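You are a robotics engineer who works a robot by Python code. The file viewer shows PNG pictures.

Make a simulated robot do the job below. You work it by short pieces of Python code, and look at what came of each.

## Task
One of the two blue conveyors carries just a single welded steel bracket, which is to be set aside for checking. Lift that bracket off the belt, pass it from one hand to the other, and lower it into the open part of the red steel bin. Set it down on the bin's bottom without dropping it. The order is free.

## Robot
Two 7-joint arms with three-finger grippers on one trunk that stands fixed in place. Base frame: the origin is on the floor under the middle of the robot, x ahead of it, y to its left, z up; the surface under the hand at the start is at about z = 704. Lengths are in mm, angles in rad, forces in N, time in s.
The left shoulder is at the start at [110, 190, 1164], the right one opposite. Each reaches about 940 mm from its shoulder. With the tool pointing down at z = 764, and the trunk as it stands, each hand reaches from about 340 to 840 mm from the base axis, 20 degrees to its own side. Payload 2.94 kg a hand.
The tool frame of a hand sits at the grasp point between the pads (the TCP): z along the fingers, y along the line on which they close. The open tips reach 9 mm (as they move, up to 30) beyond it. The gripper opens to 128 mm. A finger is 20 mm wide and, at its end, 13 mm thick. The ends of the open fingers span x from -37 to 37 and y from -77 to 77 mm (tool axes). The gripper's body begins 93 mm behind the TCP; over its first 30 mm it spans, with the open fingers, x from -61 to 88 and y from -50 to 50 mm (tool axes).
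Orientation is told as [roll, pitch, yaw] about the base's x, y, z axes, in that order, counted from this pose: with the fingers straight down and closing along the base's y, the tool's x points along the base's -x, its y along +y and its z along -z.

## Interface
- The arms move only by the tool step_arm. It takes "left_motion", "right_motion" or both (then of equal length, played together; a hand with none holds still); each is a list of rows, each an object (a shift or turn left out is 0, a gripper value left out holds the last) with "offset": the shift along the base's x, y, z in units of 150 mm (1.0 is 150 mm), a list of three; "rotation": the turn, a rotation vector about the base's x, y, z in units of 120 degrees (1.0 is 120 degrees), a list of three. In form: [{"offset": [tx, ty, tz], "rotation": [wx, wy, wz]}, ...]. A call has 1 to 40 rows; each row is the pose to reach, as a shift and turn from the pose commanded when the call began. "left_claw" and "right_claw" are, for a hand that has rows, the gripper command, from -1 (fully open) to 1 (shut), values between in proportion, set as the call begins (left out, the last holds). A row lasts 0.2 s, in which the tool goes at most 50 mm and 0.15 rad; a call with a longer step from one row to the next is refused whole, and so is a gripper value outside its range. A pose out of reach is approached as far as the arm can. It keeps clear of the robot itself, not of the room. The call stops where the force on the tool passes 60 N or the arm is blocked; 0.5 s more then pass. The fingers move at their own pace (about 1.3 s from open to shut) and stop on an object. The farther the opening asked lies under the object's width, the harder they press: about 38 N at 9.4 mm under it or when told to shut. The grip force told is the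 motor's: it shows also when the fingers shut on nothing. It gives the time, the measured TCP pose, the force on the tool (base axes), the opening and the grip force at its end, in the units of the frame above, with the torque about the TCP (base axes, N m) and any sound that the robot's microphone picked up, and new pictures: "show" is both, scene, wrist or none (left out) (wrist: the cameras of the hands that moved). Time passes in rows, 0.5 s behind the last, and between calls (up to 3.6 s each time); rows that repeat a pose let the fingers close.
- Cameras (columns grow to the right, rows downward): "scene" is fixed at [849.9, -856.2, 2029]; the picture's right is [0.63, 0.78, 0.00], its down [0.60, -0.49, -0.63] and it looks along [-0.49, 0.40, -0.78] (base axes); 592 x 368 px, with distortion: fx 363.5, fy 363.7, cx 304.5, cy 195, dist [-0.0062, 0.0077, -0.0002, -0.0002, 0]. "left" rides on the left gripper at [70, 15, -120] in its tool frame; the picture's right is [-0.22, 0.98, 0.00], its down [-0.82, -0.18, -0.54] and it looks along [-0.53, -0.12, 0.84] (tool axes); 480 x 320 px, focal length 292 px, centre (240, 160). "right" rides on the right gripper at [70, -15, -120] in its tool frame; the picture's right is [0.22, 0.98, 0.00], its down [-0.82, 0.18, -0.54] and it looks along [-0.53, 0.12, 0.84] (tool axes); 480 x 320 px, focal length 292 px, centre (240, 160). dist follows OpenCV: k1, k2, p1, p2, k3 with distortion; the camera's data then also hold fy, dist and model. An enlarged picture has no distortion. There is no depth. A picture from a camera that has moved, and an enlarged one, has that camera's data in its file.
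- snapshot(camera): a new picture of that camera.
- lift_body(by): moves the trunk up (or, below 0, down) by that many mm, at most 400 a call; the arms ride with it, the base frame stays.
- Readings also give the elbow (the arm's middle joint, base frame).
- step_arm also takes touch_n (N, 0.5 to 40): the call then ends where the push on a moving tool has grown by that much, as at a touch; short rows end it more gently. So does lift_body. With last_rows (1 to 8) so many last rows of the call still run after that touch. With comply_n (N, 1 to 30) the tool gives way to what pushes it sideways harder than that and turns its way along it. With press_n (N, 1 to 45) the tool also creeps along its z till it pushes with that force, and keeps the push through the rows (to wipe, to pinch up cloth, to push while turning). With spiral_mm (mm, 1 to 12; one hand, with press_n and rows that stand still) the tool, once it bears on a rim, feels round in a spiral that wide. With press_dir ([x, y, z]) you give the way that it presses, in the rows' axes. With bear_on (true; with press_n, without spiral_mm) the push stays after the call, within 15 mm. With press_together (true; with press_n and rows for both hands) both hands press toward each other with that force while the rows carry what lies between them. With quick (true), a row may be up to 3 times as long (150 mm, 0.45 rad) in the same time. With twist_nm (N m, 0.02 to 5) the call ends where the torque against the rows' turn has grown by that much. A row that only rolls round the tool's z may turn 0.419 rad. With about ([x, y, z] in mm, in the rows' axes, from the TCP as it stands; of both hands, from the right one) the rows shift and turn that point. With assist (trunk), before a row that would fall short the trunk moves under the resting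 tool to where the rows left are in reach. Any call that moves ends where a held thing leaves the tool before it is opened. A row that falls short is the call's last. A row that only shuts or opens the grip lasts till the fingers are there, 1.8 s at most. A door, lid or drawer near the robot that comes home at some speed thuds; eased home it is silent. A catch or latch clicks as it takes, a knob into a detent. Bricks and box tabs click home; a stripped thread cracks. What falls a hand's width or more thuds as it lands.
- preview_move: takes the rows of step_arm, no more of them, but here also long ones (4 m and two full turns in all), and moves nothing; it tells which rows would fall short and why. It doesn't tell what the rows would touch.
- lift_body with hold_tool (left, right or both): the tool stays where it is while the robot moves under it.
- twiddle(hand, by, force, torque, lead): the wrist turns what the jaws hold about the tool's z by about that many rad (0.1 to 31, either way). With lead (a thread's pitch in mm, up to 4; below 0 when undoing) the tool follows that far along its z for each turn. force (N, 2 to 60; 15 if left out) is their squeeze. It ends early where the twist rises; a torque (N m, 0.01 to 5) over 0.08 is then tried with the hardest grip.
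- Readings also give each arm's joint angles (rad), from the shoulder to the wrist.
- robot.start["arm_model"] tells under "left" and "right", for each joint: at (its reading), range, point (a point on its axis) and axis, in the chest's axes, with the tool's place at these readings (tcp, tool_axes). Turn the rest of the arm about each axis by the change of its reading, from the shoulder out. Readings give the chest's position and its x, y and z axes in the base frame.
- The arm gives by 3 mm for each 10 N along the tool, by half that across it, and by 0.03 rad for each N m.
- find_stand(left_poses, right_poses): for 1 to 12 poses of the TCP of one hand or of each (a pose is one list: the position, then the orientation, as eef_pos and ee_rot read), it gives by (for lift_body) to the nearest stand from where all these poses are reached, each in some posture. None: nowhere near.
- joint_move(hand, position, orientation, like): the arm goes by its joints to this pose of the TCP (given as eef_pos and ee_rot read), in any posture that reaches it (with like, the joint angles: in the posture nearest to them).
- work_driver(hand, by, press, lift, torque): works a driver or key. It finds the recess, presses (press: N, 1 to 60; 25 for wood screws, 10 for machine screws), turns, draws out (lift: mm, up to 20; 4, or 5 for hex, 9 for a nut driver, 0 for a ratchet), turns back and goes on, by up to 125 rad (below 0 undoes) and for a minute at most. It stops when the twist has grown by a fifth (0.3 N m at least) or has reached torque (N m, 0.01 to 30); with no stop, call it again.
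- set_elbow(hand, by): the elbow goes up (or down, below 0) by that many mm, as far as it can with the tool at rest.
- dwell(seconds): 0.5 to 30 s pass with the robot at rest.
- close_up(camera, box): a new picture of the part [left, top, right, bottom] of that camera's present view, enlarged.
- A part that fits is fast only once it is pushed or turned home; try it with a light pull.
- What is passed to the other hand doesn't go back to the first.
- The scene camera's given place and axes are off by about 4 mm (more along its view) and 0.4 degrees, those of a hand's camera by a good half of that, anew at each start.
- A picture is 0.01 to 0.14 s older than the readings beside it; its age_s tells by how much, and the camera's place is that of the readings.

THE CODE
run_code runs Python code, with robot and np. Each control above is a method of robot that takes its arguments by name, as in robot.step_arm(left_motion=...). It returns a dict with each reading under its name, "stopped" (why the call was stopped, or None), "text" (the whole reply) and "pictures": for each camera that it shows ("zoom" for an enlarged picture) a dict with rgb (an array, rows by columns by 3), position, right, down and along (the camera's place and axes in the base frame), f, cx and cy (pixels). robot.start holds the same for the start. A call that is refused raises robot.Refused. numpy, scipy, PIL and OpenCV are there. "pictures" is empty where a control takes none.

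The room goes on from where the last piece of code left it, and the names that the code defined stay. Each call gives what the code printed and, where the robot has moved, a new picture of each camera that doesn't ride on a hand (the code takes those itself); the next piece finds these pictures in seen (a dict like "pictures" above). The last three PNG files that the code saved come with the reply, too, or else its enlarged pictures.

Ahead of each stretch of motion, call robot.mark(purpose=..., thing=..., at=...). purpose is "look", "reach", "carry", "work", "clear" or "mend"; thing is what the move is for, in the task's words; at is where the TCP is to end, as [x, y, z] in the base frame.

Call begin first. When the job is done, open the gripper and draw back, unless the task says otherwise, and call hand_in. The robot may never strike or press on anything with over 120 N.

Request:
begin()

```text
The code runs in /workdir/runs/start0.
t: 0.0
left_eef_pos: [410.2, 265.6, 1131.3]
left_ee_rot: [-0.001, 0.001, 0.001]
left_wrist_force: [0.5, 1.5, 0.5]
left_wrist_torque: [-0.02, -0.01, -0.01]
left_grip_width: 128.1
left_grasp_force: 0.0
left_joint angles: [1.861, 1.782, -0.733, 2.21, -1.042, 1.843, -2.119]
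left_elbow: [219.5, 524.3, 1261.1]
right_eef_pos: [431.1, -490.4, 1166.5]
right_ee_rot: [0.0, 0.0, -0.001]
right_wrist_force: [-0.6, -0.5, 0.7]
right_wrist_torque: [0.01, 0.01, 0.01]
right_grip_width: 128.0
right_grasp_force: 0.0
right_joint angles: [-0.494, 1.805, 1.508, 1.637, 1.85, -2.011, 0.283]
right_elbow: [133.0, -544.8, 1255.1]
trunk travel left (down, up): [-370.0, 177.0]
chest position: [62.1, -0.6, 1162.0]
chest axes: [[0.8582, 0.0003, -0.5134], [-0.0004, 1.0, 0.0], [0.5134, 0.0002, 0.8582]]
at 0 s; pictures: scene
```

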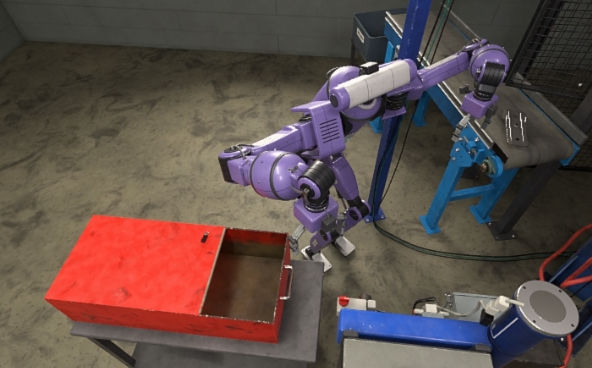

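```python
from PIL import Image
print(robot.start.keys())
print(robot.start['pictures'].keys())
print(robot.start['arm_model'])
def save(p,name,sc=1):
    im=Image.fromarray(np.asarray(p['rgb']).astype(np.uint8))
    if sc!=1: im=im.resize((int(im.width*sc),int(im.height*sc)),Image.LANCZOS)
    im.save(name)
z1=robot.close_up(camera='scene',box=[470,90,570,165])['pictures']['zoom']
print({k:v for k,v in z1.items() if k!='rgb'}, z1['rgb'].shape)
save(z1,'z1.png')
l0=robot.snapshot(camera='left')['pictures']['left']; save(l0,'l0.png',2)
r0=robot.snapshot(camera='right')['pictures']['right']; save(r0,'r0.png',2)
print({k:v for k,v in l0.items() if k!='rgb'})
print({k:v for k,v in r0.items() if k!='rgb'})
```

```text
dict_keys(['stopped', 'text', 't', 'left_eef_pos', 'left_ee_rot', 'left_wrist_force', 'left_wrist_torque', 'left_grip_width', 'left_grasp_force', 'left_joint angles', 'left_elbow', 'right_eef_pos', 'right_ee_rot', 'right_wrist_force', 'right_wrist_torque', 'right_grip_width', 'right_grasp_force', 'right_joint angles', 'right_elbow', 'trunk travel left (down, up)', 'chest position', 'chest axes', 'pictures', 'arm_model'])
dict_keys(['scene', 'right', 'left'])
{'left': {'at': [1.86052, 1.78198, -0.73356, 2.20871, -1.04231, 1.84289, -2.11813], 'range': [[-1.15192, 2.96706], [-0.40143, 2.56563], [-2.56563, 2.56563], [0.03491, 2.51327], [-2.86234, 2.86234], [-2.00713, 2.00713], [-3.00197, 3.00197]], 'point': [[20.0, 125.6, 0.0], [40.7, 190.4, 26.5], [49.9, 293.5, 61.3], [84.9, 523.9, 168.9], [126.5, 453.2, 245.1], [193.2, 265.4, 356.8], [221.5, 265.4, 309.6]], 'axis': [[0.0, -0.9553, -0.2955], [-0.2857, -0.2832, 0.9155], [-0.085, -0.9441, -0.3186], [0.9003, 0.0642, -0.4304], [-0.2923, 0.8221, -0.4887], [0.7324, 0.521, 0.4384], [-0.5137, 0.0004, 0.858]], 'slides': [False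, False, False, False, False, False, False], 'tcp': [315.5, 265.3, 152.6], 'tool_axes': [[-0.858, -0.0006, -0.5137], [-0.0003, 1.0, -0.0006], [0.5137, -0.0004, -0.858]]}, 'right': {'at': [-0.49323, 1.80519, 1.50831, 1.63729, 1.85092, -2.0101, 0.28187], 'range': [[-1.15192, 2.96706], [-0.40143, 2.56563], [-2.56563, 2.56563], [0.03491, 2.51327], [-2.86234, 2.86234], [-2.00713, 2.00713], [-3.00197, 3.00197]], 'point': [[20.0, -125.6, 0.0], [9.8, -197.8, 2.5], [6.4, -303.8, 28.6], [15.0, -545.2, 115.6], [71.8, -548.0, 212.1], [192.3, -490.4, 397.4], [220.6, -490.4, 350.2]], 'axis': [[0.0, -0.9553, 0.2955], [-0.8808, 0.1399, 0.4524], [-0.0311, -0.9704, 0.2397], [-0.8495, 0.152, 0.5052], [0.5275, 0.252, 0.8113], [0.2387, -0.9605, 0.1431], [0.5136, -0.0002, -0.858]], 'slides': [False, False, False, False, False, False, False], 'tcp': [314.6, -490.4, 193.2], 'tool_axes': [[-0.858, -0.0001, -0.5136], [0.0, 1.0, -0.0003], [0.5136, -0.0002, -0.858]]}}
{'position': array([ 849.9, -856.2, 2029. ]), 'right': array([0.6287, 0.7777, 0.    ]), 'down': array([ 0.6027, -0.4872, -0.632 ]), 'along': array([-0.4915,  0.3973, -0.775 ]), 'f': 1806.3, 'cx': -776.4, 'cy': 522.1, 'age_s': 0.1} (373, 592, 3)
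{'position': array([ 340.5,  280. , 1251.4]), 'right': array([ 2.143e-01,  9.767e-01, -5.000e-04]), 'down': array([ 0.8224, -0.1803,  0.5395]), 'along': array([ 0.5269, -0.1161, -0.842 ]), 'f': 291.7, 'cx': 240.0, 'cy': 160.0, 'age_s': 0.033}
{'position': array([ 361.3, -504.5, 1286.3]), 'right': array([-0.2148,  0.9767, -0.002 ]), 'down': array([0.8211, 0.1817, 0.5409]), 'along': array([ 0.5287,  0.1146, -0.8411]), 'f': 291.7, 'cx': 240.0, 'cy': 160.0, 'age_s': 0.045}
at 0 s; pictures: z1.png, l0.png, r0.png
```

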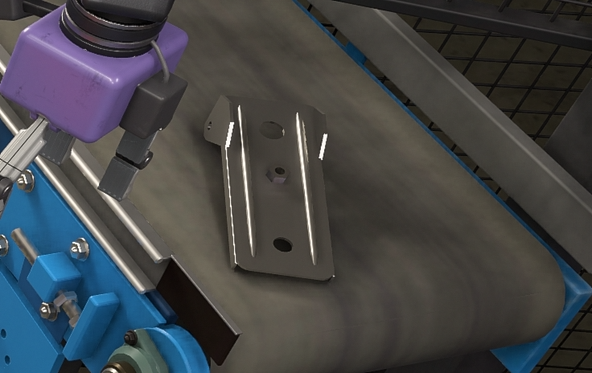

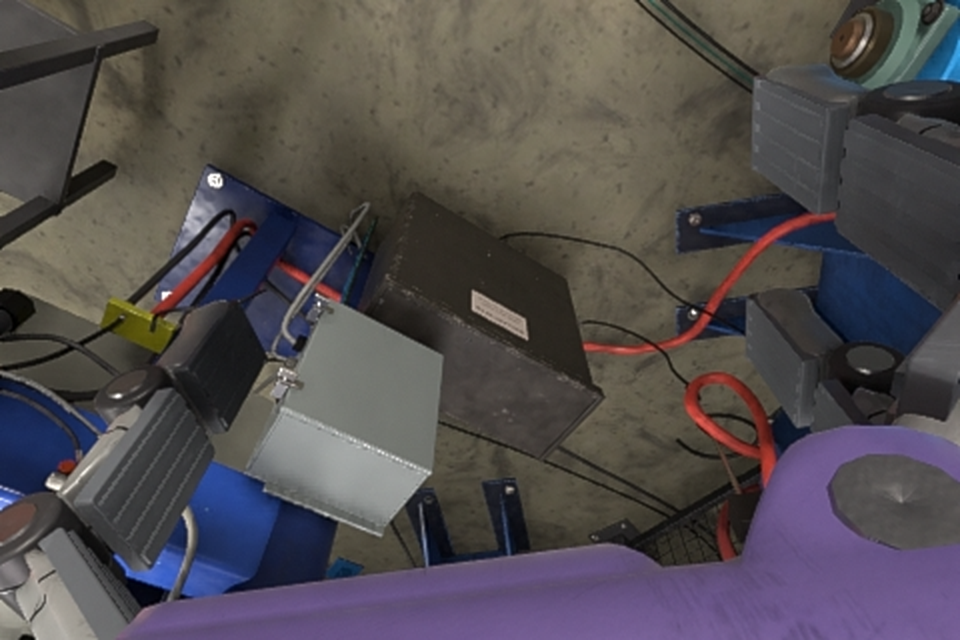

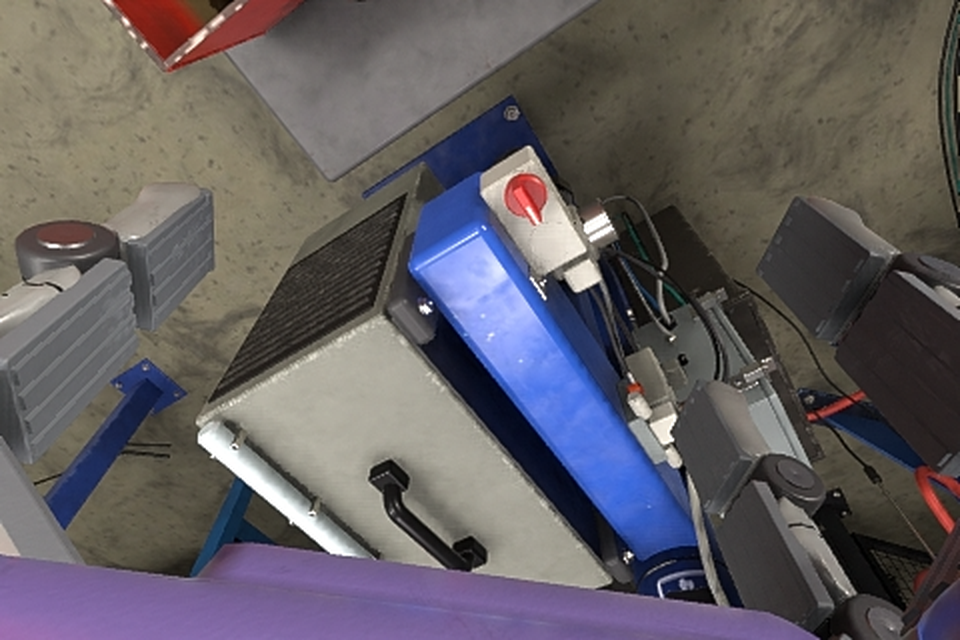

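```python
z2=robot.close_up(camera='scene',box=[485,103,549,151])['pictures']['zoom']; save(z2,'z2.png',2)
print({k:v for k,v in z2.items() if k!='rgb'}, z2['rgb'].shape)
z3=robot.close_up(camera='scene',box=[170,200,370,368])['pictures']['zoom']; save(z3,'z3.png',2)
print({k:v for k,v in z3.items() if k!='rgb'}, z3['rgb'].shape)
z4=robot.close_up(camera='scene',box=[340,0,592,250])['pictures']['zoom']; save(z4,'z4.png',2)
print({k:v for k,v in z4.items() if k!='rgb'}, z4['rgb'].shape)
```

```text
{'position': array([ 849.9, -856.2, 2029. ]), 'right': array([0.6287, 0.7777, 0.    ]), 'down': array([ 0.6027, -0.4872, -0.632 ]), 'along': array([-0.4915,  0.3973, -0.775 ]), 'f': 2825.8, 'cx': -1358.6, 'cy': 715.4, 'age_s': 0.1} (373, 592, 3)
{'position': array([ 849.9, -856.2, 2029. ]), 'right': array([0.6287, 0.7777, 0.    ]), 'down': array([ 0.6027, -0.4872, -0.632 ]), 'along': array([-0.4915,  0.3973, -0.775 ]), 'f': 806.8, 'cx': 372.5, 'cy': -11.2, 'age_s': 0.1} (373, 592, 3)
{'position': array([ 849.9, -856.2, 2029. ]), 'right': array([0.6287, 0.7777, 0.    ]), 'down': array([ 0.6027, -0.4872, -0.632 ]), 'along': array([-0.4915,  0.3973, -0.775 ]), 'f': 542.2, 'cx': 127.1, 'cy': 290.9, 'age_s': 0.1} (373, 592, 3)
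at 0 s; pictures: z2.png, z3.png, z4.png
```

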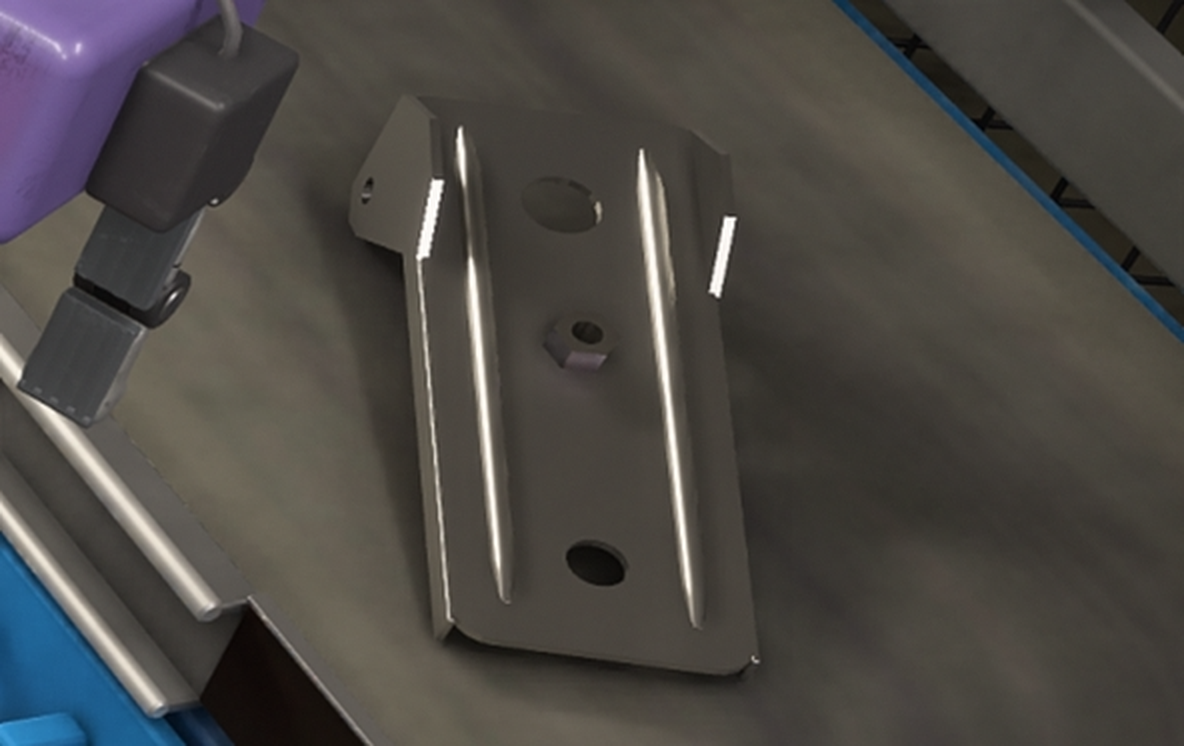

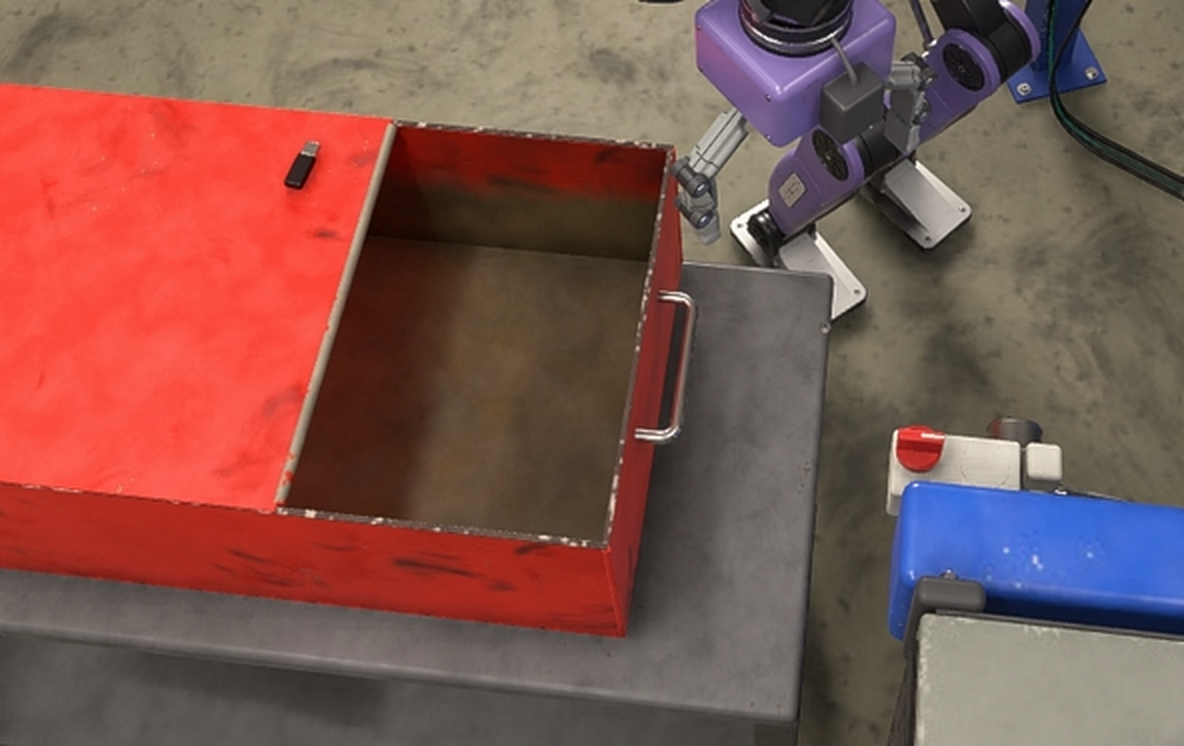

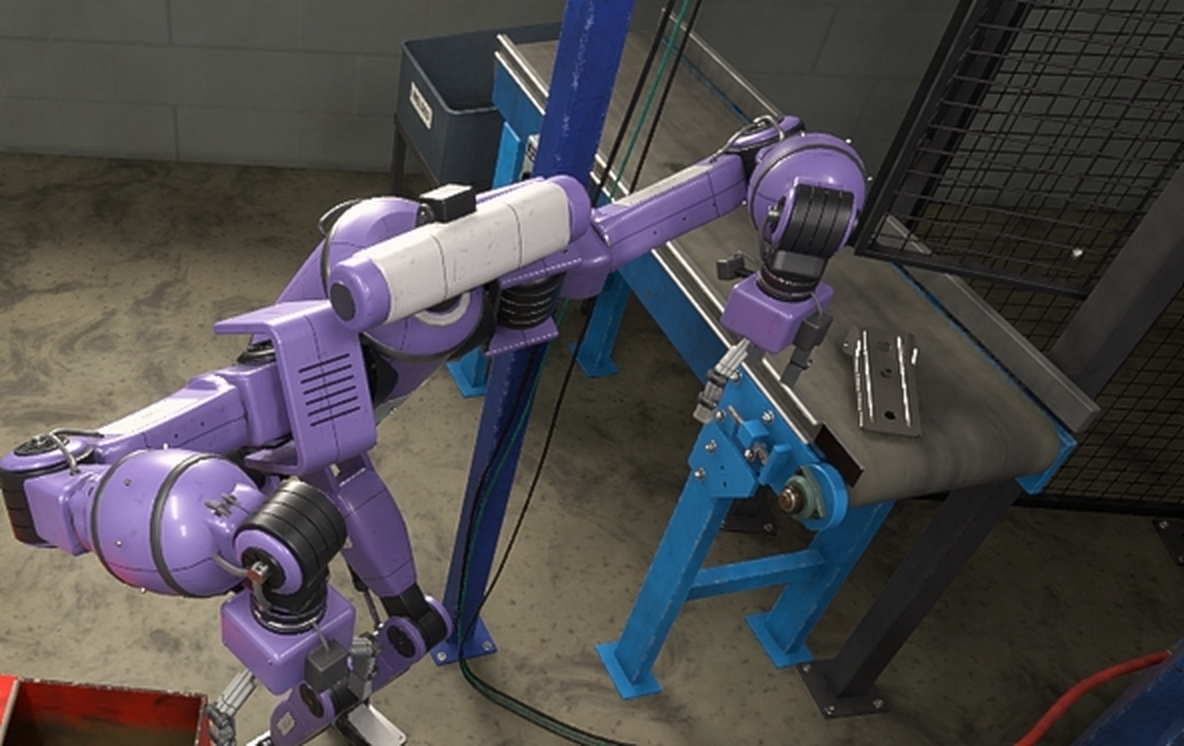

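```python
def ray(p,u,v):
    d=np.array(p['along'])+np.array(p['right'])*(u-p['cx'])/p['f']+np.array(p['down'])*(v-p['cy'])/p.get('fy',p['f'])
    return np.array(p['position'],float), d/np.linalg.norm(d)
def atz(p,u,v,z):
    o,d=ray(p,u,v); return o+d*(z-o[2])/d[2]
def tri(*rs):
    A=np.zeros((3,3));b=np.zeros(3)
    for o,d in rs:
        M=np.eye(3)-np.outer(d,d);A+=M;b+=M@o
    x=np.linalg.solve(A,b)
    return x,[round(float(np.linalg.norm((np.eye(3)-np.outer(d,d))@(x-o))),1) for o,d in rs]
def proj(p,X):
    d=np.array(X,float)-np.array(p['position']); z=d@np.array(p['along'])
    return np.array([p['cx']+p['f']*(d@np.array(p['right']))/z, p['cy']+p.get('fy',p['f'])*(d@np.array(p['down']))/z]).T
np.set_printoptions(precision=1,suppress=True)
print('bin corner',tri(ray(z3,608/2,546/2),ray(r0,167/2,68/2)))
print('table corner',tri(ray(z3,797/2,720/2),ray(r0,333/2,180/2)))
print('switch',tri(ray(z3,918/2,445/2),ray(r0,525/2,195/2)))
print('blue corner',tri(ray(z3,908/2,486/2),ray(r0,487/2,225/2)))
print('grey corner',tri(ray(z3,920/2,617/2),ray(r0,385/2,318/2)))
print('shaft',tri(ray(z4,789/2,498/2),ray(l0,846/2,45/2)))
for z in (704,750,800,850):
    print(z,[atz(z2,u/2,v/2,z) for u,v in [(440,638),(750,675),(410,97),(695,130)]])
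zr=robot.close_up(camera='right',box=[30,0,210,120])['pictures']['zoom']; save(zr,'zr.png',2)
zl=robot.close_up(camera='left',box=[360,0,480,80])['pictures']['zoom']; save(zl,'zl.png',2)
z5=robot.close_up(camera='scene',box=[430,110,590,210])['pictures']['zoom']; save(z5,'z5.png',2)
```

```text
bin corner (array([ 469.2, -678.1,  897. ]), [4.5, 4.5])
table corner (array([ 603. , -609.7,  684.2]), [4.2, 4.2])
switch (array([ 530.9, -426. ,  806.7]), [3.0, 3.0])
blue corner (array([ 555.8, -457.1,  825.1]), [0.7, 0.7])
grey corner (array([ 640.9, -527.9,  865.6]), [0.9, 0.9])
shaft (array([459.3, 527.6, 794.8]), [6.4, 6.4])
704 [array([415.9, 881.5, 704. ]), array([492.2, 946.8, 704. ]), array([ 244.7, 1139.4,  704. ]), array([ 322.4, 1204.3,  704. ])]
750 [array([430.9, 821.1, 750. ]), array([504.6, 884.2, 750. ]), array([ 265.7, 1070.1,  750. ]), array([ 340.7, 1132.7,  750. ])]
800 [array([447.3, 755.6, 800. ]), array([518.1, 816.1, 800. ]), array([288.5, 994.8, 800. ]), array([ 360.6, 1055. ,  800. ])]
850 [array([463.7, 690. , 850. ]), array([531.6, 748.1, 850. ]), array([311.4, 919.5, 850. ]), array([380.5, 977.2, 850. ])]
at 0 s; pictures: zr.png, zl.png, z5.png
```

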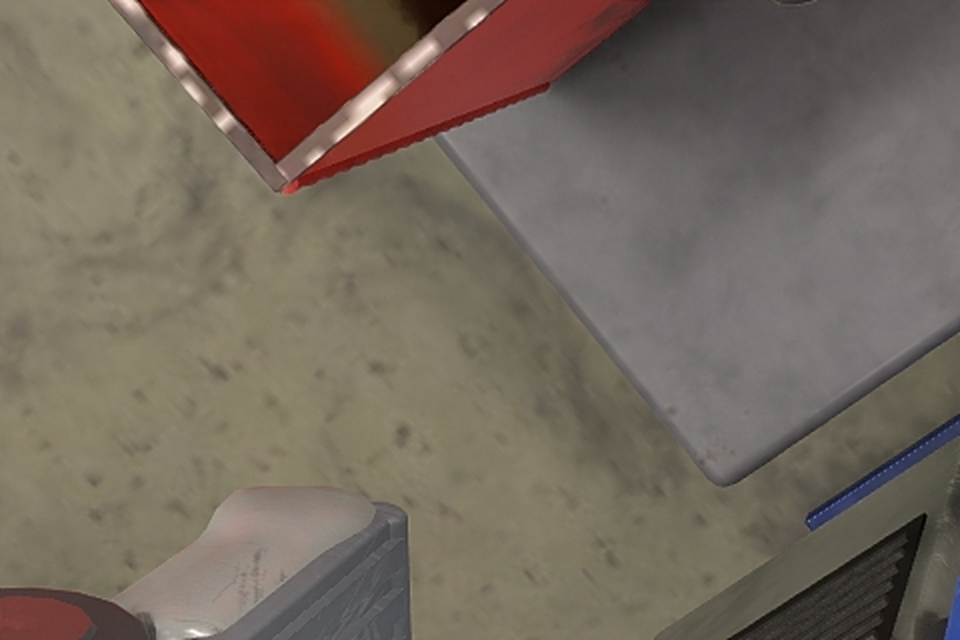

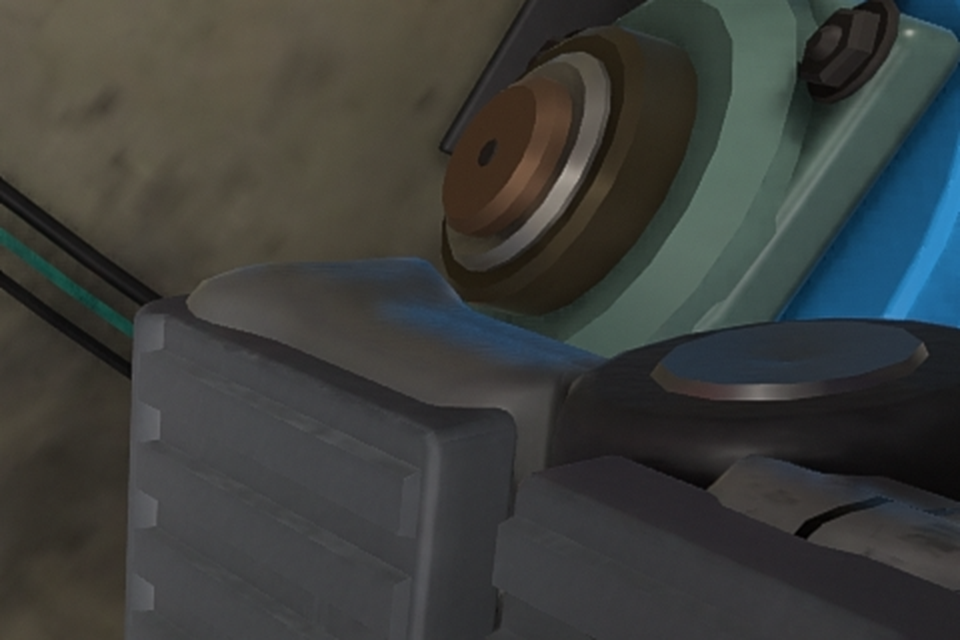

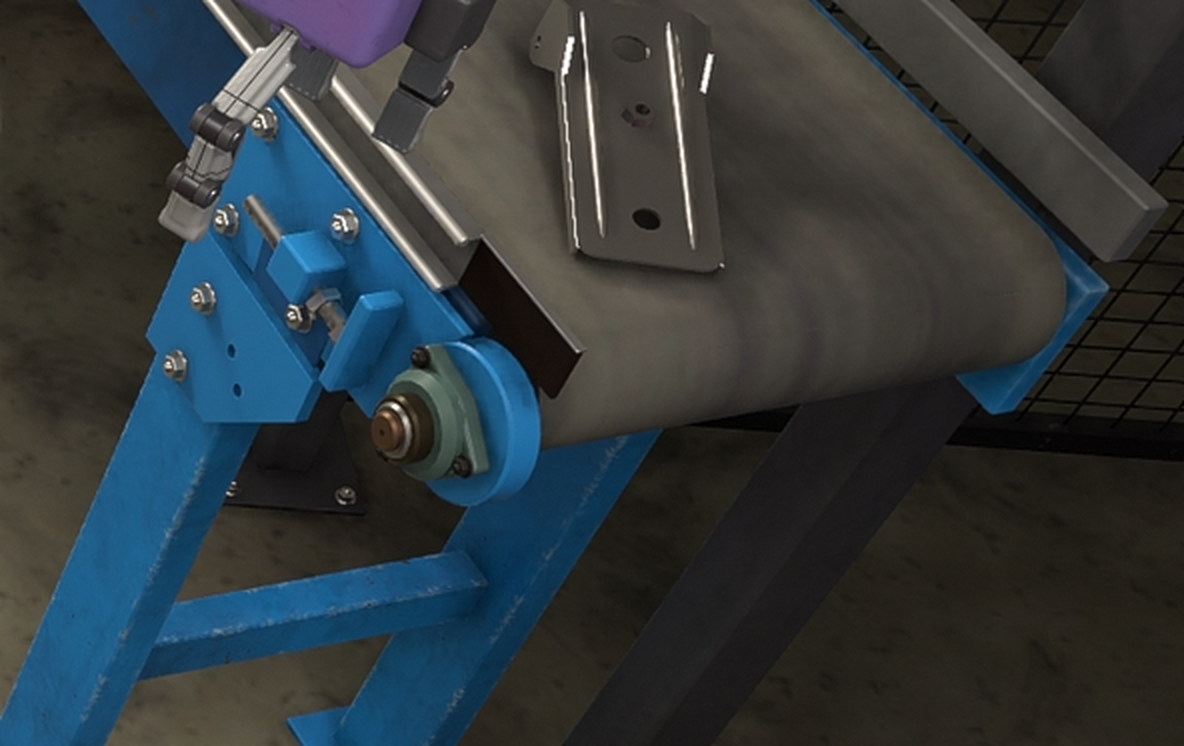

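```python
print('shaft',tri(ray(z5,381/2,432/2),ray(zl,487/2,152/2)))
print('bolt',tri(ray(z5,418/2,356/2),ray(zl,826/2,42/2)))
print('bin corner',tri(ray(z3,609/2,547/2),ray(zr,283/2,190/2)))
print('bin corner bottom',tri(ray(z3,626/2,636/2),ray(zr,549/2,90/2)))
print('table corner',tri(ray(z3,797/2,720/2),ray(zr,723/2,484/2)))
for z in (885,900):
    C=[atz(z3,u/2,v/2,z) for u,v in [(397,125),(670,150),(605,541),(285,508)]]
    print(z,C,[np.linalg.norm(C[i]-C[(i+1)%4]) for i in range(4)],np.mean(C,0))
    print([np.degrees(np.arctan2(*(C[(i+1)%4]-C[i])[[1,0]])) for i in range(4)])
for z in (690,704):
    print('floor line',atz(z3,368/2,235/2,z),atz(z3,645/2,261/2,z), atz(z3,626/2,636/2,z))
# floor features
print('post base',atz(z4,462/2,648/2,0),'leg',atz(z4,628/2,672/2,0),atz(z4,778/2,642/2,0),'fence post',atz(z4,842/2,688/2,0))
from scipy.spatial.transform import Rotation as Rot
AM=robot.start['arm_model']
def fk(hand,q,st):
    m=AM[hand]; R=np.eye(3); t=np.zeros(3); pts=[]
    for i in range(7):
        p=np.array(m['point'][i]); a=np.array(m['axis'][i]); a=a/np.linalg.norm(a)
        pts.append(R@p+t)
        Ri=Rot.from_rotvec(a*(q[i]-m['at'][i])).as_matrix()
        t=t+R@(p-Ri@p); R=R@Ri
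    C=np.array(st['chest axes']).T; c=np.array(st['chest position'])
    return c+C@(R@np.array(m['tcp'])+t), C@R@np.array(m['tool_axes']).T, [c+C@p for p in pts]
st=robot.start
for h in ('left','right'):
    print(fk(h,st[h+'_joint angles'],st))
z6=robot.close_up(camera='scene',box=[330,200,592,368])['pictures']['zoom']; save(z6,'z6.png',2)
z7=robot.close_up(camera='scene',box=[440,0,592,130])['pictures']['zoom']; save(z7,'z7.png',2)
```

```text
shaft (array([454.9, 527.8, 784.4]), [4.4, 4.4])
bolt (array([441.8, 563.7, 818.8]), [5.3, 5.3])
bin corner (array([ 470.8, -678.1,  898.5]), [4.4, 4.4])
bin corner bottom (array([ 472. , -677.6,  701.8]), [3.9, 3.9])
table corner (array([ 603.6, -610.6,  688.1]), [4.4, 4.4])
885 [array([  64., -602.,  885.]), array([ 230.3, -436.5,  885. ]), array([ 464.3, -672.7,  885. ]), array([ 299.7, -838.2,  885. ])] [np.float64(234.5444371078835), np.float64(332.4836199021643), np.float64(233.40502241325166), np.float64(333.71940984220953)] [ 264.6 -637.3  885. ]
[np.float64(44.86401006482272), np.float64(-45.26665681877957), np.float64(-134.83247148272608), np.float64(134.93001383059425)]
900 [array([  74.3, -605.3,  900. ]), array([ 238.4, -442. ,  900. ]), array([ 469.3, -675.1,  900. ]), array([ 306.9, -838.5,  900. ])] [np.float64(231.46911669125907), np.float64(328.12413187897175), np.float64(230.34464187461626), np.float64(329.34371827959313)] [ 272.3 -640.2  900. ]
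[np.float64(44.864010064822764), np.float64(-45.26665681877958), np.float64(-134.83247148272608), np.float64(134.93001383059425)]
floor line [  20.9 -645.4  690. ] [ 208.2 -457.9  690. ] [ 471.4 -673.2  690. ]
floor line [  29.5 -647.6  704. ] [ 214.9 -462.1  704. ] [ 475.4 -675.1  704. ]
post base [ 16.4 432.1   0. ] leg [299.1 675.8   0. ] [ 463.3 1012.1    0. ] fence post [ 627.6 1013.4    0. ]
(array([ 410.8,  264.6, 1131.1]), array([[-1.,  0.,  0.],
       [ 0.,  1.,  0.],
       [-0.,  0., -1.]]), [array([  79.2,  125. , 1151.7]), array([ 110.6,  189.8, 1163.9]), array([ 136.3,  292.9, 1189. ]), array([ 221.4,  523.4, 1263.4]), array([ 296.2,  452.6, 1307.5]), array([ 410.5,  264.6, 1369.1]), array([ 410.6,  264.6, 1314.1])])
(array([ 431.2, -491.3, 1166. ]), array([[-1.,  0., -0.],
       [ 0.,  1., -0.],
       [ 0., -0., -1.]]), [array([  79.3, -126.2, 1151.7]), array([  71.9, -198.4, 1159.1]), array([  82.4, -304.4, 1183.3]), array([ 134.5, -545.8, 1253.5]), array([ 232.8, -548.6, 1307. ]), array([ 431.5, -491.1, 1404. ]), array([ 431.4, -491.2, 1349. ])])
at 0 s; pictures: z6.png, z7.png
```

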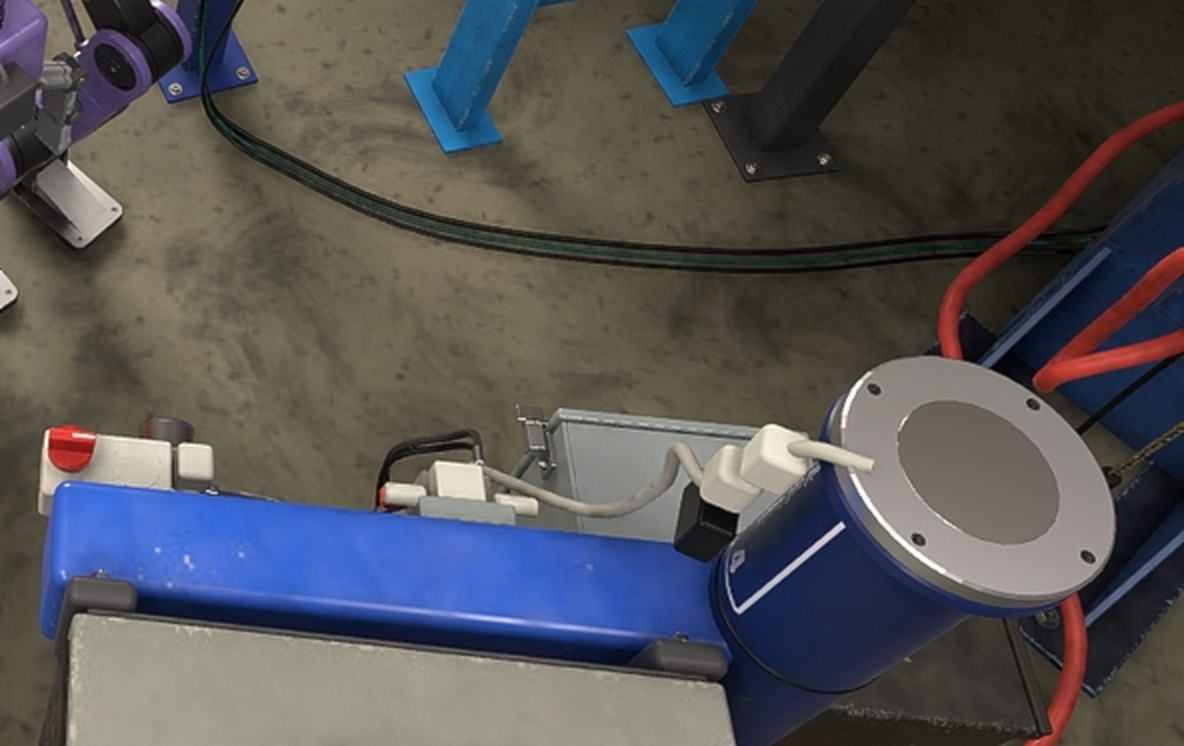

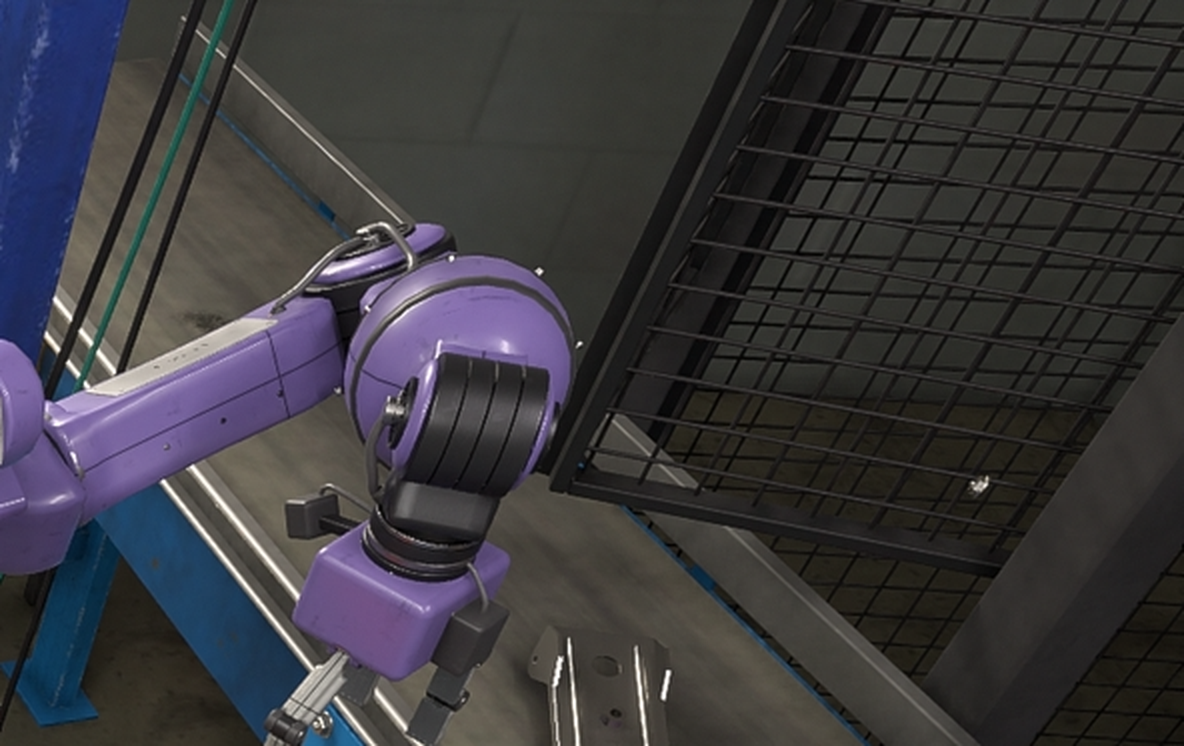

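```python
print('post base', [atz(z6,u/2,v/2,5) for u,v in [(718,106),(751,168),(825,159)]])
for z in (950,1000,1050,1100,1150,1200,1250):
    a=atz(z7,553/2,490/2,z); b=atz(z7,995/2,577/2,z)
    d=(b-a)/np.linalg.norm(b-a)
    P=np.array([615,1020,z])
    print(z,a,b,np.degrees(np.arctan2(d[1],d[0])),np.cross(d,P-a)[2])
# post edge
print([atz(z7,u/2,v/2,z) for (u,v) in [(1000,575)] for z in (900,1000,1100)])
# conveyor edges
for z in (840,850,860):
    print(z,'near rail',atz(z4,500/2,38/2,z+20),atz(z4,812/2,428/2,z+20),'far',atz(z7,185/2,80/2,z),atz(z7,860/2,742/2,z), atz(z5,1108/2,287/2,z))
print('pedestal', [atz(z6,975/2,478/2,z) for z in (900,1000,1100,1200)])
print('beam', [atz(z6,u/2,v/2,825) for u,v in [(60,483),(710,560)]])
z8=robot.close_up(camera='scene',box=[490,0,592,70])['pictures']['zoom']; save(z8,'z8.png',2)
z9=robot.close_up(camera='scene',box=[470,60,592,250])['pictures']['zoom']; save(z9,'z9.png',2)
```

```text
post base [array([547.5, 994.4,   5. ]), array([642. , 934.7,   5. ]), array([ 702.1, 1034.1,    5. ])]
950 [250.7 944.8 950. ] [ 556.5 1122.4  950. ] 30.147820246949742 -117.9098827138541
1000 [ 278.5  861.3 1000. ] [ 570.1 1030.7 1000. ] 30.147820246949742 -31.79794872685872
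1050 [ 306.2  777.9 1050. ] [ 583.7  939.  1050. ] 30.147820246949717 54.313985260136434
1100 [ 334.   694.4 1100. ] [ 597.3  847.3 1100. ] 30.147820246949724 140.42591924713176
1150 [ 361.8  611.  1150. ] [ 610.9  755.6 1150. ] 30.147820246949717 226.53785323412689
1200 [ 389.5  527.5 1200. ] [ 624.5  663.9 1200. ] 30.14782024694971 312.64978722112227
1250 [ 417.3  444.  1250. ] [ 638.   572.2 1250. ] 30.14782024694975 398.76172120811725
[array([ 544.3, 1220.4,  900. ]), array([ 571.3, 1036.5, 1000. ]), array([ 598.4,  852.5, 1100. ])]
840 near rail [-812.1 1231.1  860. ] [417.4 621.7 860. ] far [-581.7 1557.3  840. ] [563.6 999.1 840. ] [692.1 942.  840. ]
850 near rail [-797.8 1213.2  870. ] [421.1 609.  870. ] far [-569.7 1537.   850. ] [566.  983.4 850. ] [693.4 926.8 850. ]
860 near rail [-783.6 1195.4  880. ] [424.8 596.4 880. ] far [-557.7 1516.7  860. ] [568.4 967.8 860. ] [694.7 911.7 860. ]
pedestal [array([984.6,  34.5, 900. ]), array([ 972.7,  -44.4, 1000. ]), array([ 960.8, -123.3, 1100. ]), array([ 948.8, -202.2, 1200. ])]
beam [array([ 554.3, -456. ,  825. ]), array([ 901.8, -119.8,  825. ])]
at 0 s; pictures: z8.png, z9.png
```

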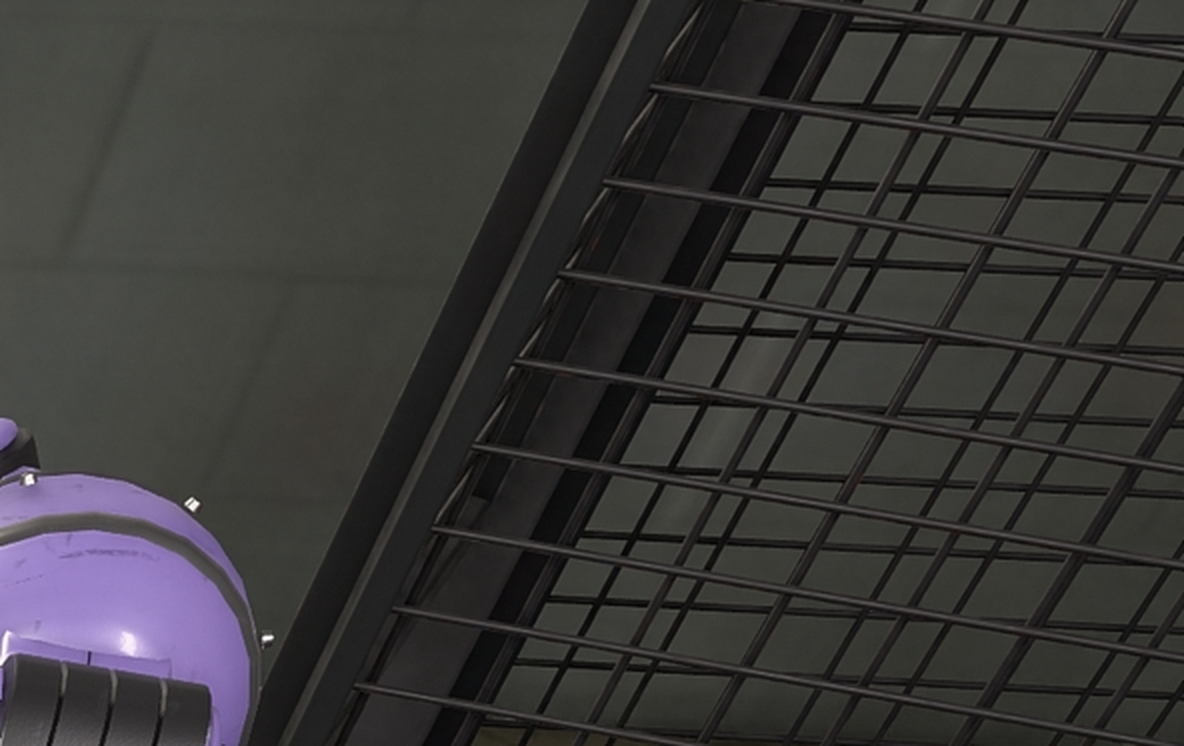

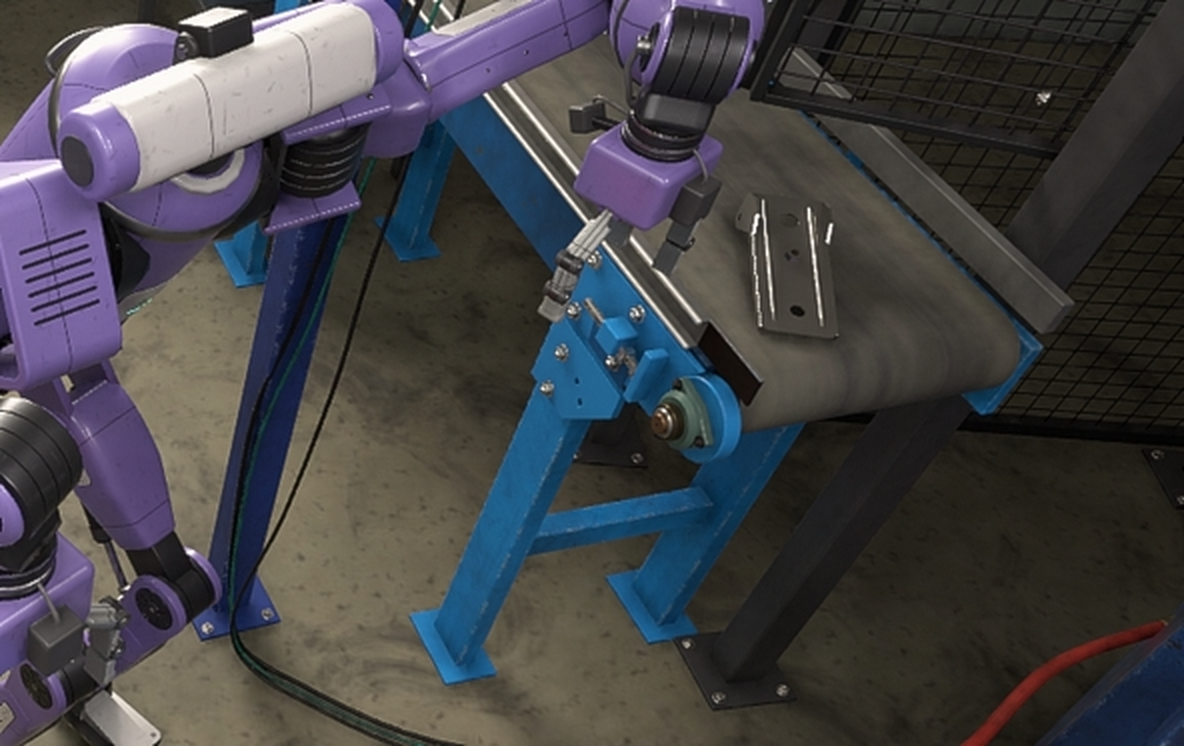

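```python
def onplane(p,u,v,P,n):
    o,d=ray(p,u,v); n=np.array(n,float); return o+d*((np.array(P)-o)@n)/(d@n)
nF=np.array([0.502,-0.865,0])
W=[onplane(z8,u/2,v/2,[615,1020,0],nF) for u,v in [(650,88),(603,181),(558,273),(513,361),(472,447),(433,529),(393,608),(355,686)]]
print(np.array(W)); print(np.diff(np.array(W)[:,2]))
print('posts',atz(z9,608/2,440/2,0),atz(z9,1190/2,478/2,0))
print('blue post plate',[atz(z9,u/2,v/2,5) for u,v in [(199,641),(280,621)]])
R0=np.diag([-1.,1,-1])
def Rrpy(r): return Rot.from_euler('xyz',r).as_matrix()@R0
def rpy(R): return Rot.from_matrix(R@R0.T).as_euler('xyz')
def Ryt(yaw,tilt,roll=0): # degrees; tilt>0: fingers lean toward the heading
    return Rrpy(np.radians([roll,-tilt,yaw]))
cmd={h:(np.array(st[h+'_eef_pos'],float),Rrpy(st[h+'_ee_rot'])) for h in ('left','right')}
from scipy.interpolate import CubicSpline, PchipInterpolator
from scipy.spatial.transform import RotationSpline, Slerp
def path(hand,wps,vmax=42,wmax=0.13,n=None,ease=True,start=None):
    s0=start or cmd[hand]
    P=np.array([s0[0]]+[np.array(w[0],float) for w in wps]); Rs=Rot.from_matrix([s0[1]]+[w[1] for w in wps])
    seg=[max(np.linalg.norm(P[i+1]-P[i])/vmax,(Rs[i+1]*Rs[i].inv()).magnitude()/wmax,1e-3) for i in range(len(P)-1)]
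    T=np.r_[0,np.cumsum(seg)]
    if len(P)>2: fp=PchipInterpolator(T,P); fr=RotationSpline(T,Rs)
    else: fp=lambda t:P[0]+np.outer(t/T[1],P[1]-P[0]); fr=Slerp(T,Rs)
    tt=np.linspace(0,T[-1],600); tt[-1]=T[-1]; pp=fp(tt); rr=fr(tt)
    ds=np.maximum(np.linalg.norm(np.diff(pp,axis=0),axis=1)/vmax,(rr[1:]*rr[:-1].inv()).magnitude()/wmax)+1e-9
    S=np.r_[0,np.cumsum(ds)]
    def prof(n):
        w=np.ones(n)
        if ease and n>=3:
            w[0]=w[-1]=0.4
            if n>=6: w[1]=w[-2]=0.75
        return w
    if n is None:
        n=1
        while prof(n).sum()<S[-1]: n+=1
    w=prof(n); t=np.clip(np.interp(np.cumsum(w)/w.sum()*S[-1],S,tt),0,T[-1])
    return list(zip(fp(t),fr(t).as_matrix()))
def rows(hand,poses):
    p0,Rc=cmd[hand]
    return [{'offset':((p-p0)/150).tolist(),'rotation':(Rot.from_matrix(R@Rc.T).as_rotvec()/np.radians(120)).tolist()} for p,R in poses]
def prev(left=None,right=None):
    kw={}
    if left: kw['left_motion']=rows('left',left)
    if right: kw['right_motion']=rows('right',right)
    r=robot.preview_move(**kw); print(r['text']); return r
def go(left=None,right=None,**kw):
    global st
    if left: kw['left_motion']=rows('left',left)
    if right: kw['right_motion']=rows('right',right)
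    st=robot.step_arm(**kw); print(st['text'])
    for h,ps in (('left',left),('right',right)):
        if ps:
            m=np.array(st[h+'_eef_pos'],float)
            if st['stopped'] or np.linalg.norm(m-ps[-1][0])>8: cmd[h]=(m,Rrpy(st[h+'_ee_rot'])); print('!! cmd reset',h)
            else: cmd[h]=(np.array(ps[-1][0]),ps[-1][1])
    return st
pl=path('left',[([545,420,1115],Ryt(55,10)),([535,640,1060],Ryt(123,22))])
print(len(pl)); r=prev(left=pl); print(r.keys())
r=prev(left=pl+[(np.array([470,760,980.]),Ryt(123,8)),(np.array([445,798,870.]),Ryt(123,8)),(np.array([420,835,875.]),Ryt(123,8))])
```

```text
[[ 295.5  834.6 1376.1]
 [ 295.4  834.5 1341.6]
 [ 295.7  834.7 1306.3]
 [ 295.5  834.6 1271.2]
 [ 296.1  834.9 1235.9]
 [ 296.7  835.3 1200.9]
 [ 296.6  835.2 1166. ]
 [ 297.   835.4 1130.4]]
[-34.5 -35.3 -35.1 -35.4 -34.9 -35.  -35.6]
posts [ 175.8 1298.4    0. ] [ 926.1 2071.     0. ]
blue post plate [array([ 16.1, 345. ,   5. ]), array([ 74.6, 484.6,   5. ])]
19
every row is in reach
dict_keys(['stopped', 'text', 'every row is in reach', 'pictures'])
every row is in reach
at 0 s; pictures: scene
```

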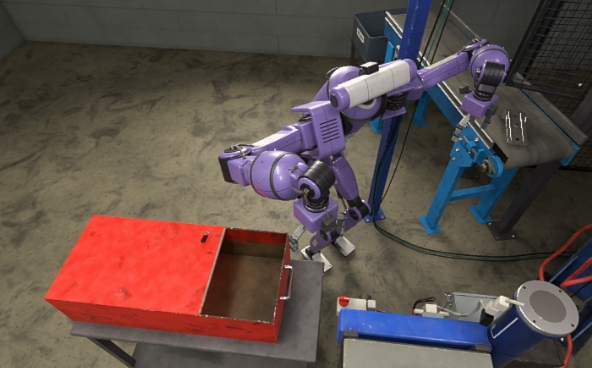

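```python
print(Ryt(123,22)[:,2])
robot.mark(purpose='reach',thing='welded steel bracket',at=[535,640,1060])
go(left=pl,show='wrist')
l1=robot.snapshot(camera='left')['pictures']['left']; save(l1,'l1.png',2)
print({k:v for k,v in l1.items() if k!='rgb'})
```

```text
[-0.2  0.3 -0.9]
t: 4.3
left_eef_pos: [535.3, 639.8, 1058.5]
left_ee_rot: [0.002, -0.386, 2.145]
left_wrist_force: [-0.2, -1.6, 0.1]
left_wrist_torque: [0.01, -0.01, -0.02]
left_grip_width: 128.1
left_grasp_force: 0.0
left_joint angles: [1.682, 1.681, -0.995, 1.182, -1.796, 1.904, -1.122]
left_elbow: [254.6, 522.5, 1223.9]
right_eef_pos: [431.1, -490.5, 1166.5]
right_ee_rot: [0.0, 0.0, -0.001]
right_wrist_force: [-0.3, 0.5, 0.5]
right_wrist_torque: [-0.02, 0.0, -0.02]
right_grip_width: 128.0
right_grasp_force: 0.0
right_joint angles: [-0.492, 1.805, 1.508, 1.637, 1.852, -2.009, 0.283]
right_elbow: [133.0, -544.8, 1255.1]
left joints allow a turn about the tool's z of: [1.745, -4.014]
trunk travel left (down, up): [-370.0, 177.0]
chest position: [62.0, -0.6, 1162.0]
chest axes: [[0.8582, 0.0001, -0.5133], [-0.0001, 1.0, 0.0], [0.5133, 0.0, 0.8582]]
{'position': array([ 582.8,  540.2, 1142.4]), 'right': array([-0.9, -0.4,  0.1]), 'down': array([-0.2,  0.6,  0.8]), 'along': array([-0.3,  0.7, -0.6]), 'f': 291.7, 'cx': 240.0, 'cy': 160.0, 'age_s': 0.017}
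at 4 s; pictures: scene, l1.png
```

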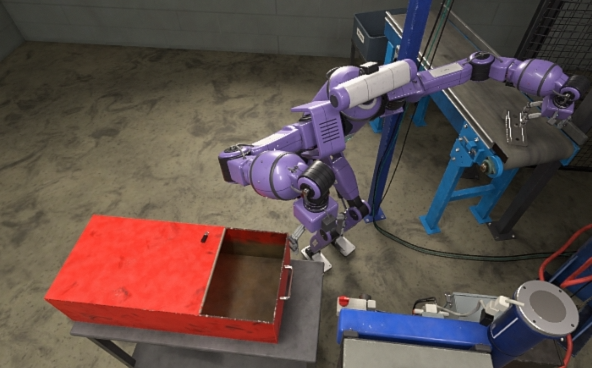

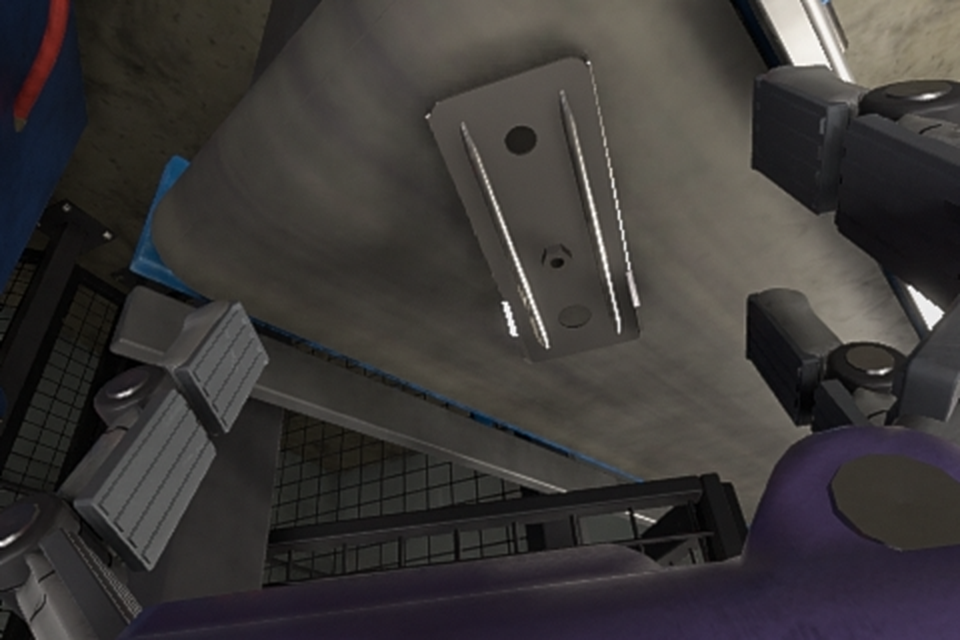

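```python
a1=robot.close_up(camera='left',box=[200,15,330,105])['pictures']['zoom']; save(a1,'a1.png',2)
a2=robot.close_up(camera='left',box=[220,105,340,190])['pictures']['zoom']; save(a2,'a2.png',2)
def enh(p,name,sc=2,lo=20,hi=130):
    a=np.clip((p['rgb'].astype(float)-lo)/(hi-lo),0,1)*255
    im=Image.fromarray(a.astype(np.uint8)); im.resize((im.width*sc,im.height*sc),Image.LANCZOS).save(name)
enh(a1,'a1.png');enh(a2,'a2.png');enh(z2,'z2e.png')
print('fence',tri(ray(z7,566/2,490/2),ray(l1,716/2,475/2)))
print('hole1',tri(ray(z2,597/2,563/2),ray(l1,521/2,140/2)))
print('nut',tri(ray(z2,587/2,332/2),ray(l1,557/2,263/2)))
print('hole2',tri(ray(z2,562/2,204/2),ray(l1,575/2,316/2)))
```

```text
fence (array([ 298.4,  824.3, 1021. ]), [5.3, 5.3])
hole1 (array([483.9, 697.4, 898. ]), [6.6, 6.6])
nut (array([440.5, 744.7, 930. ]), [3.7, 3.7])
hole2 (array([407.1, 783.4, 934.9]), [1.5, 1.5])
at 4 s; pictures: a1.png, a2.png, z2e.png
```

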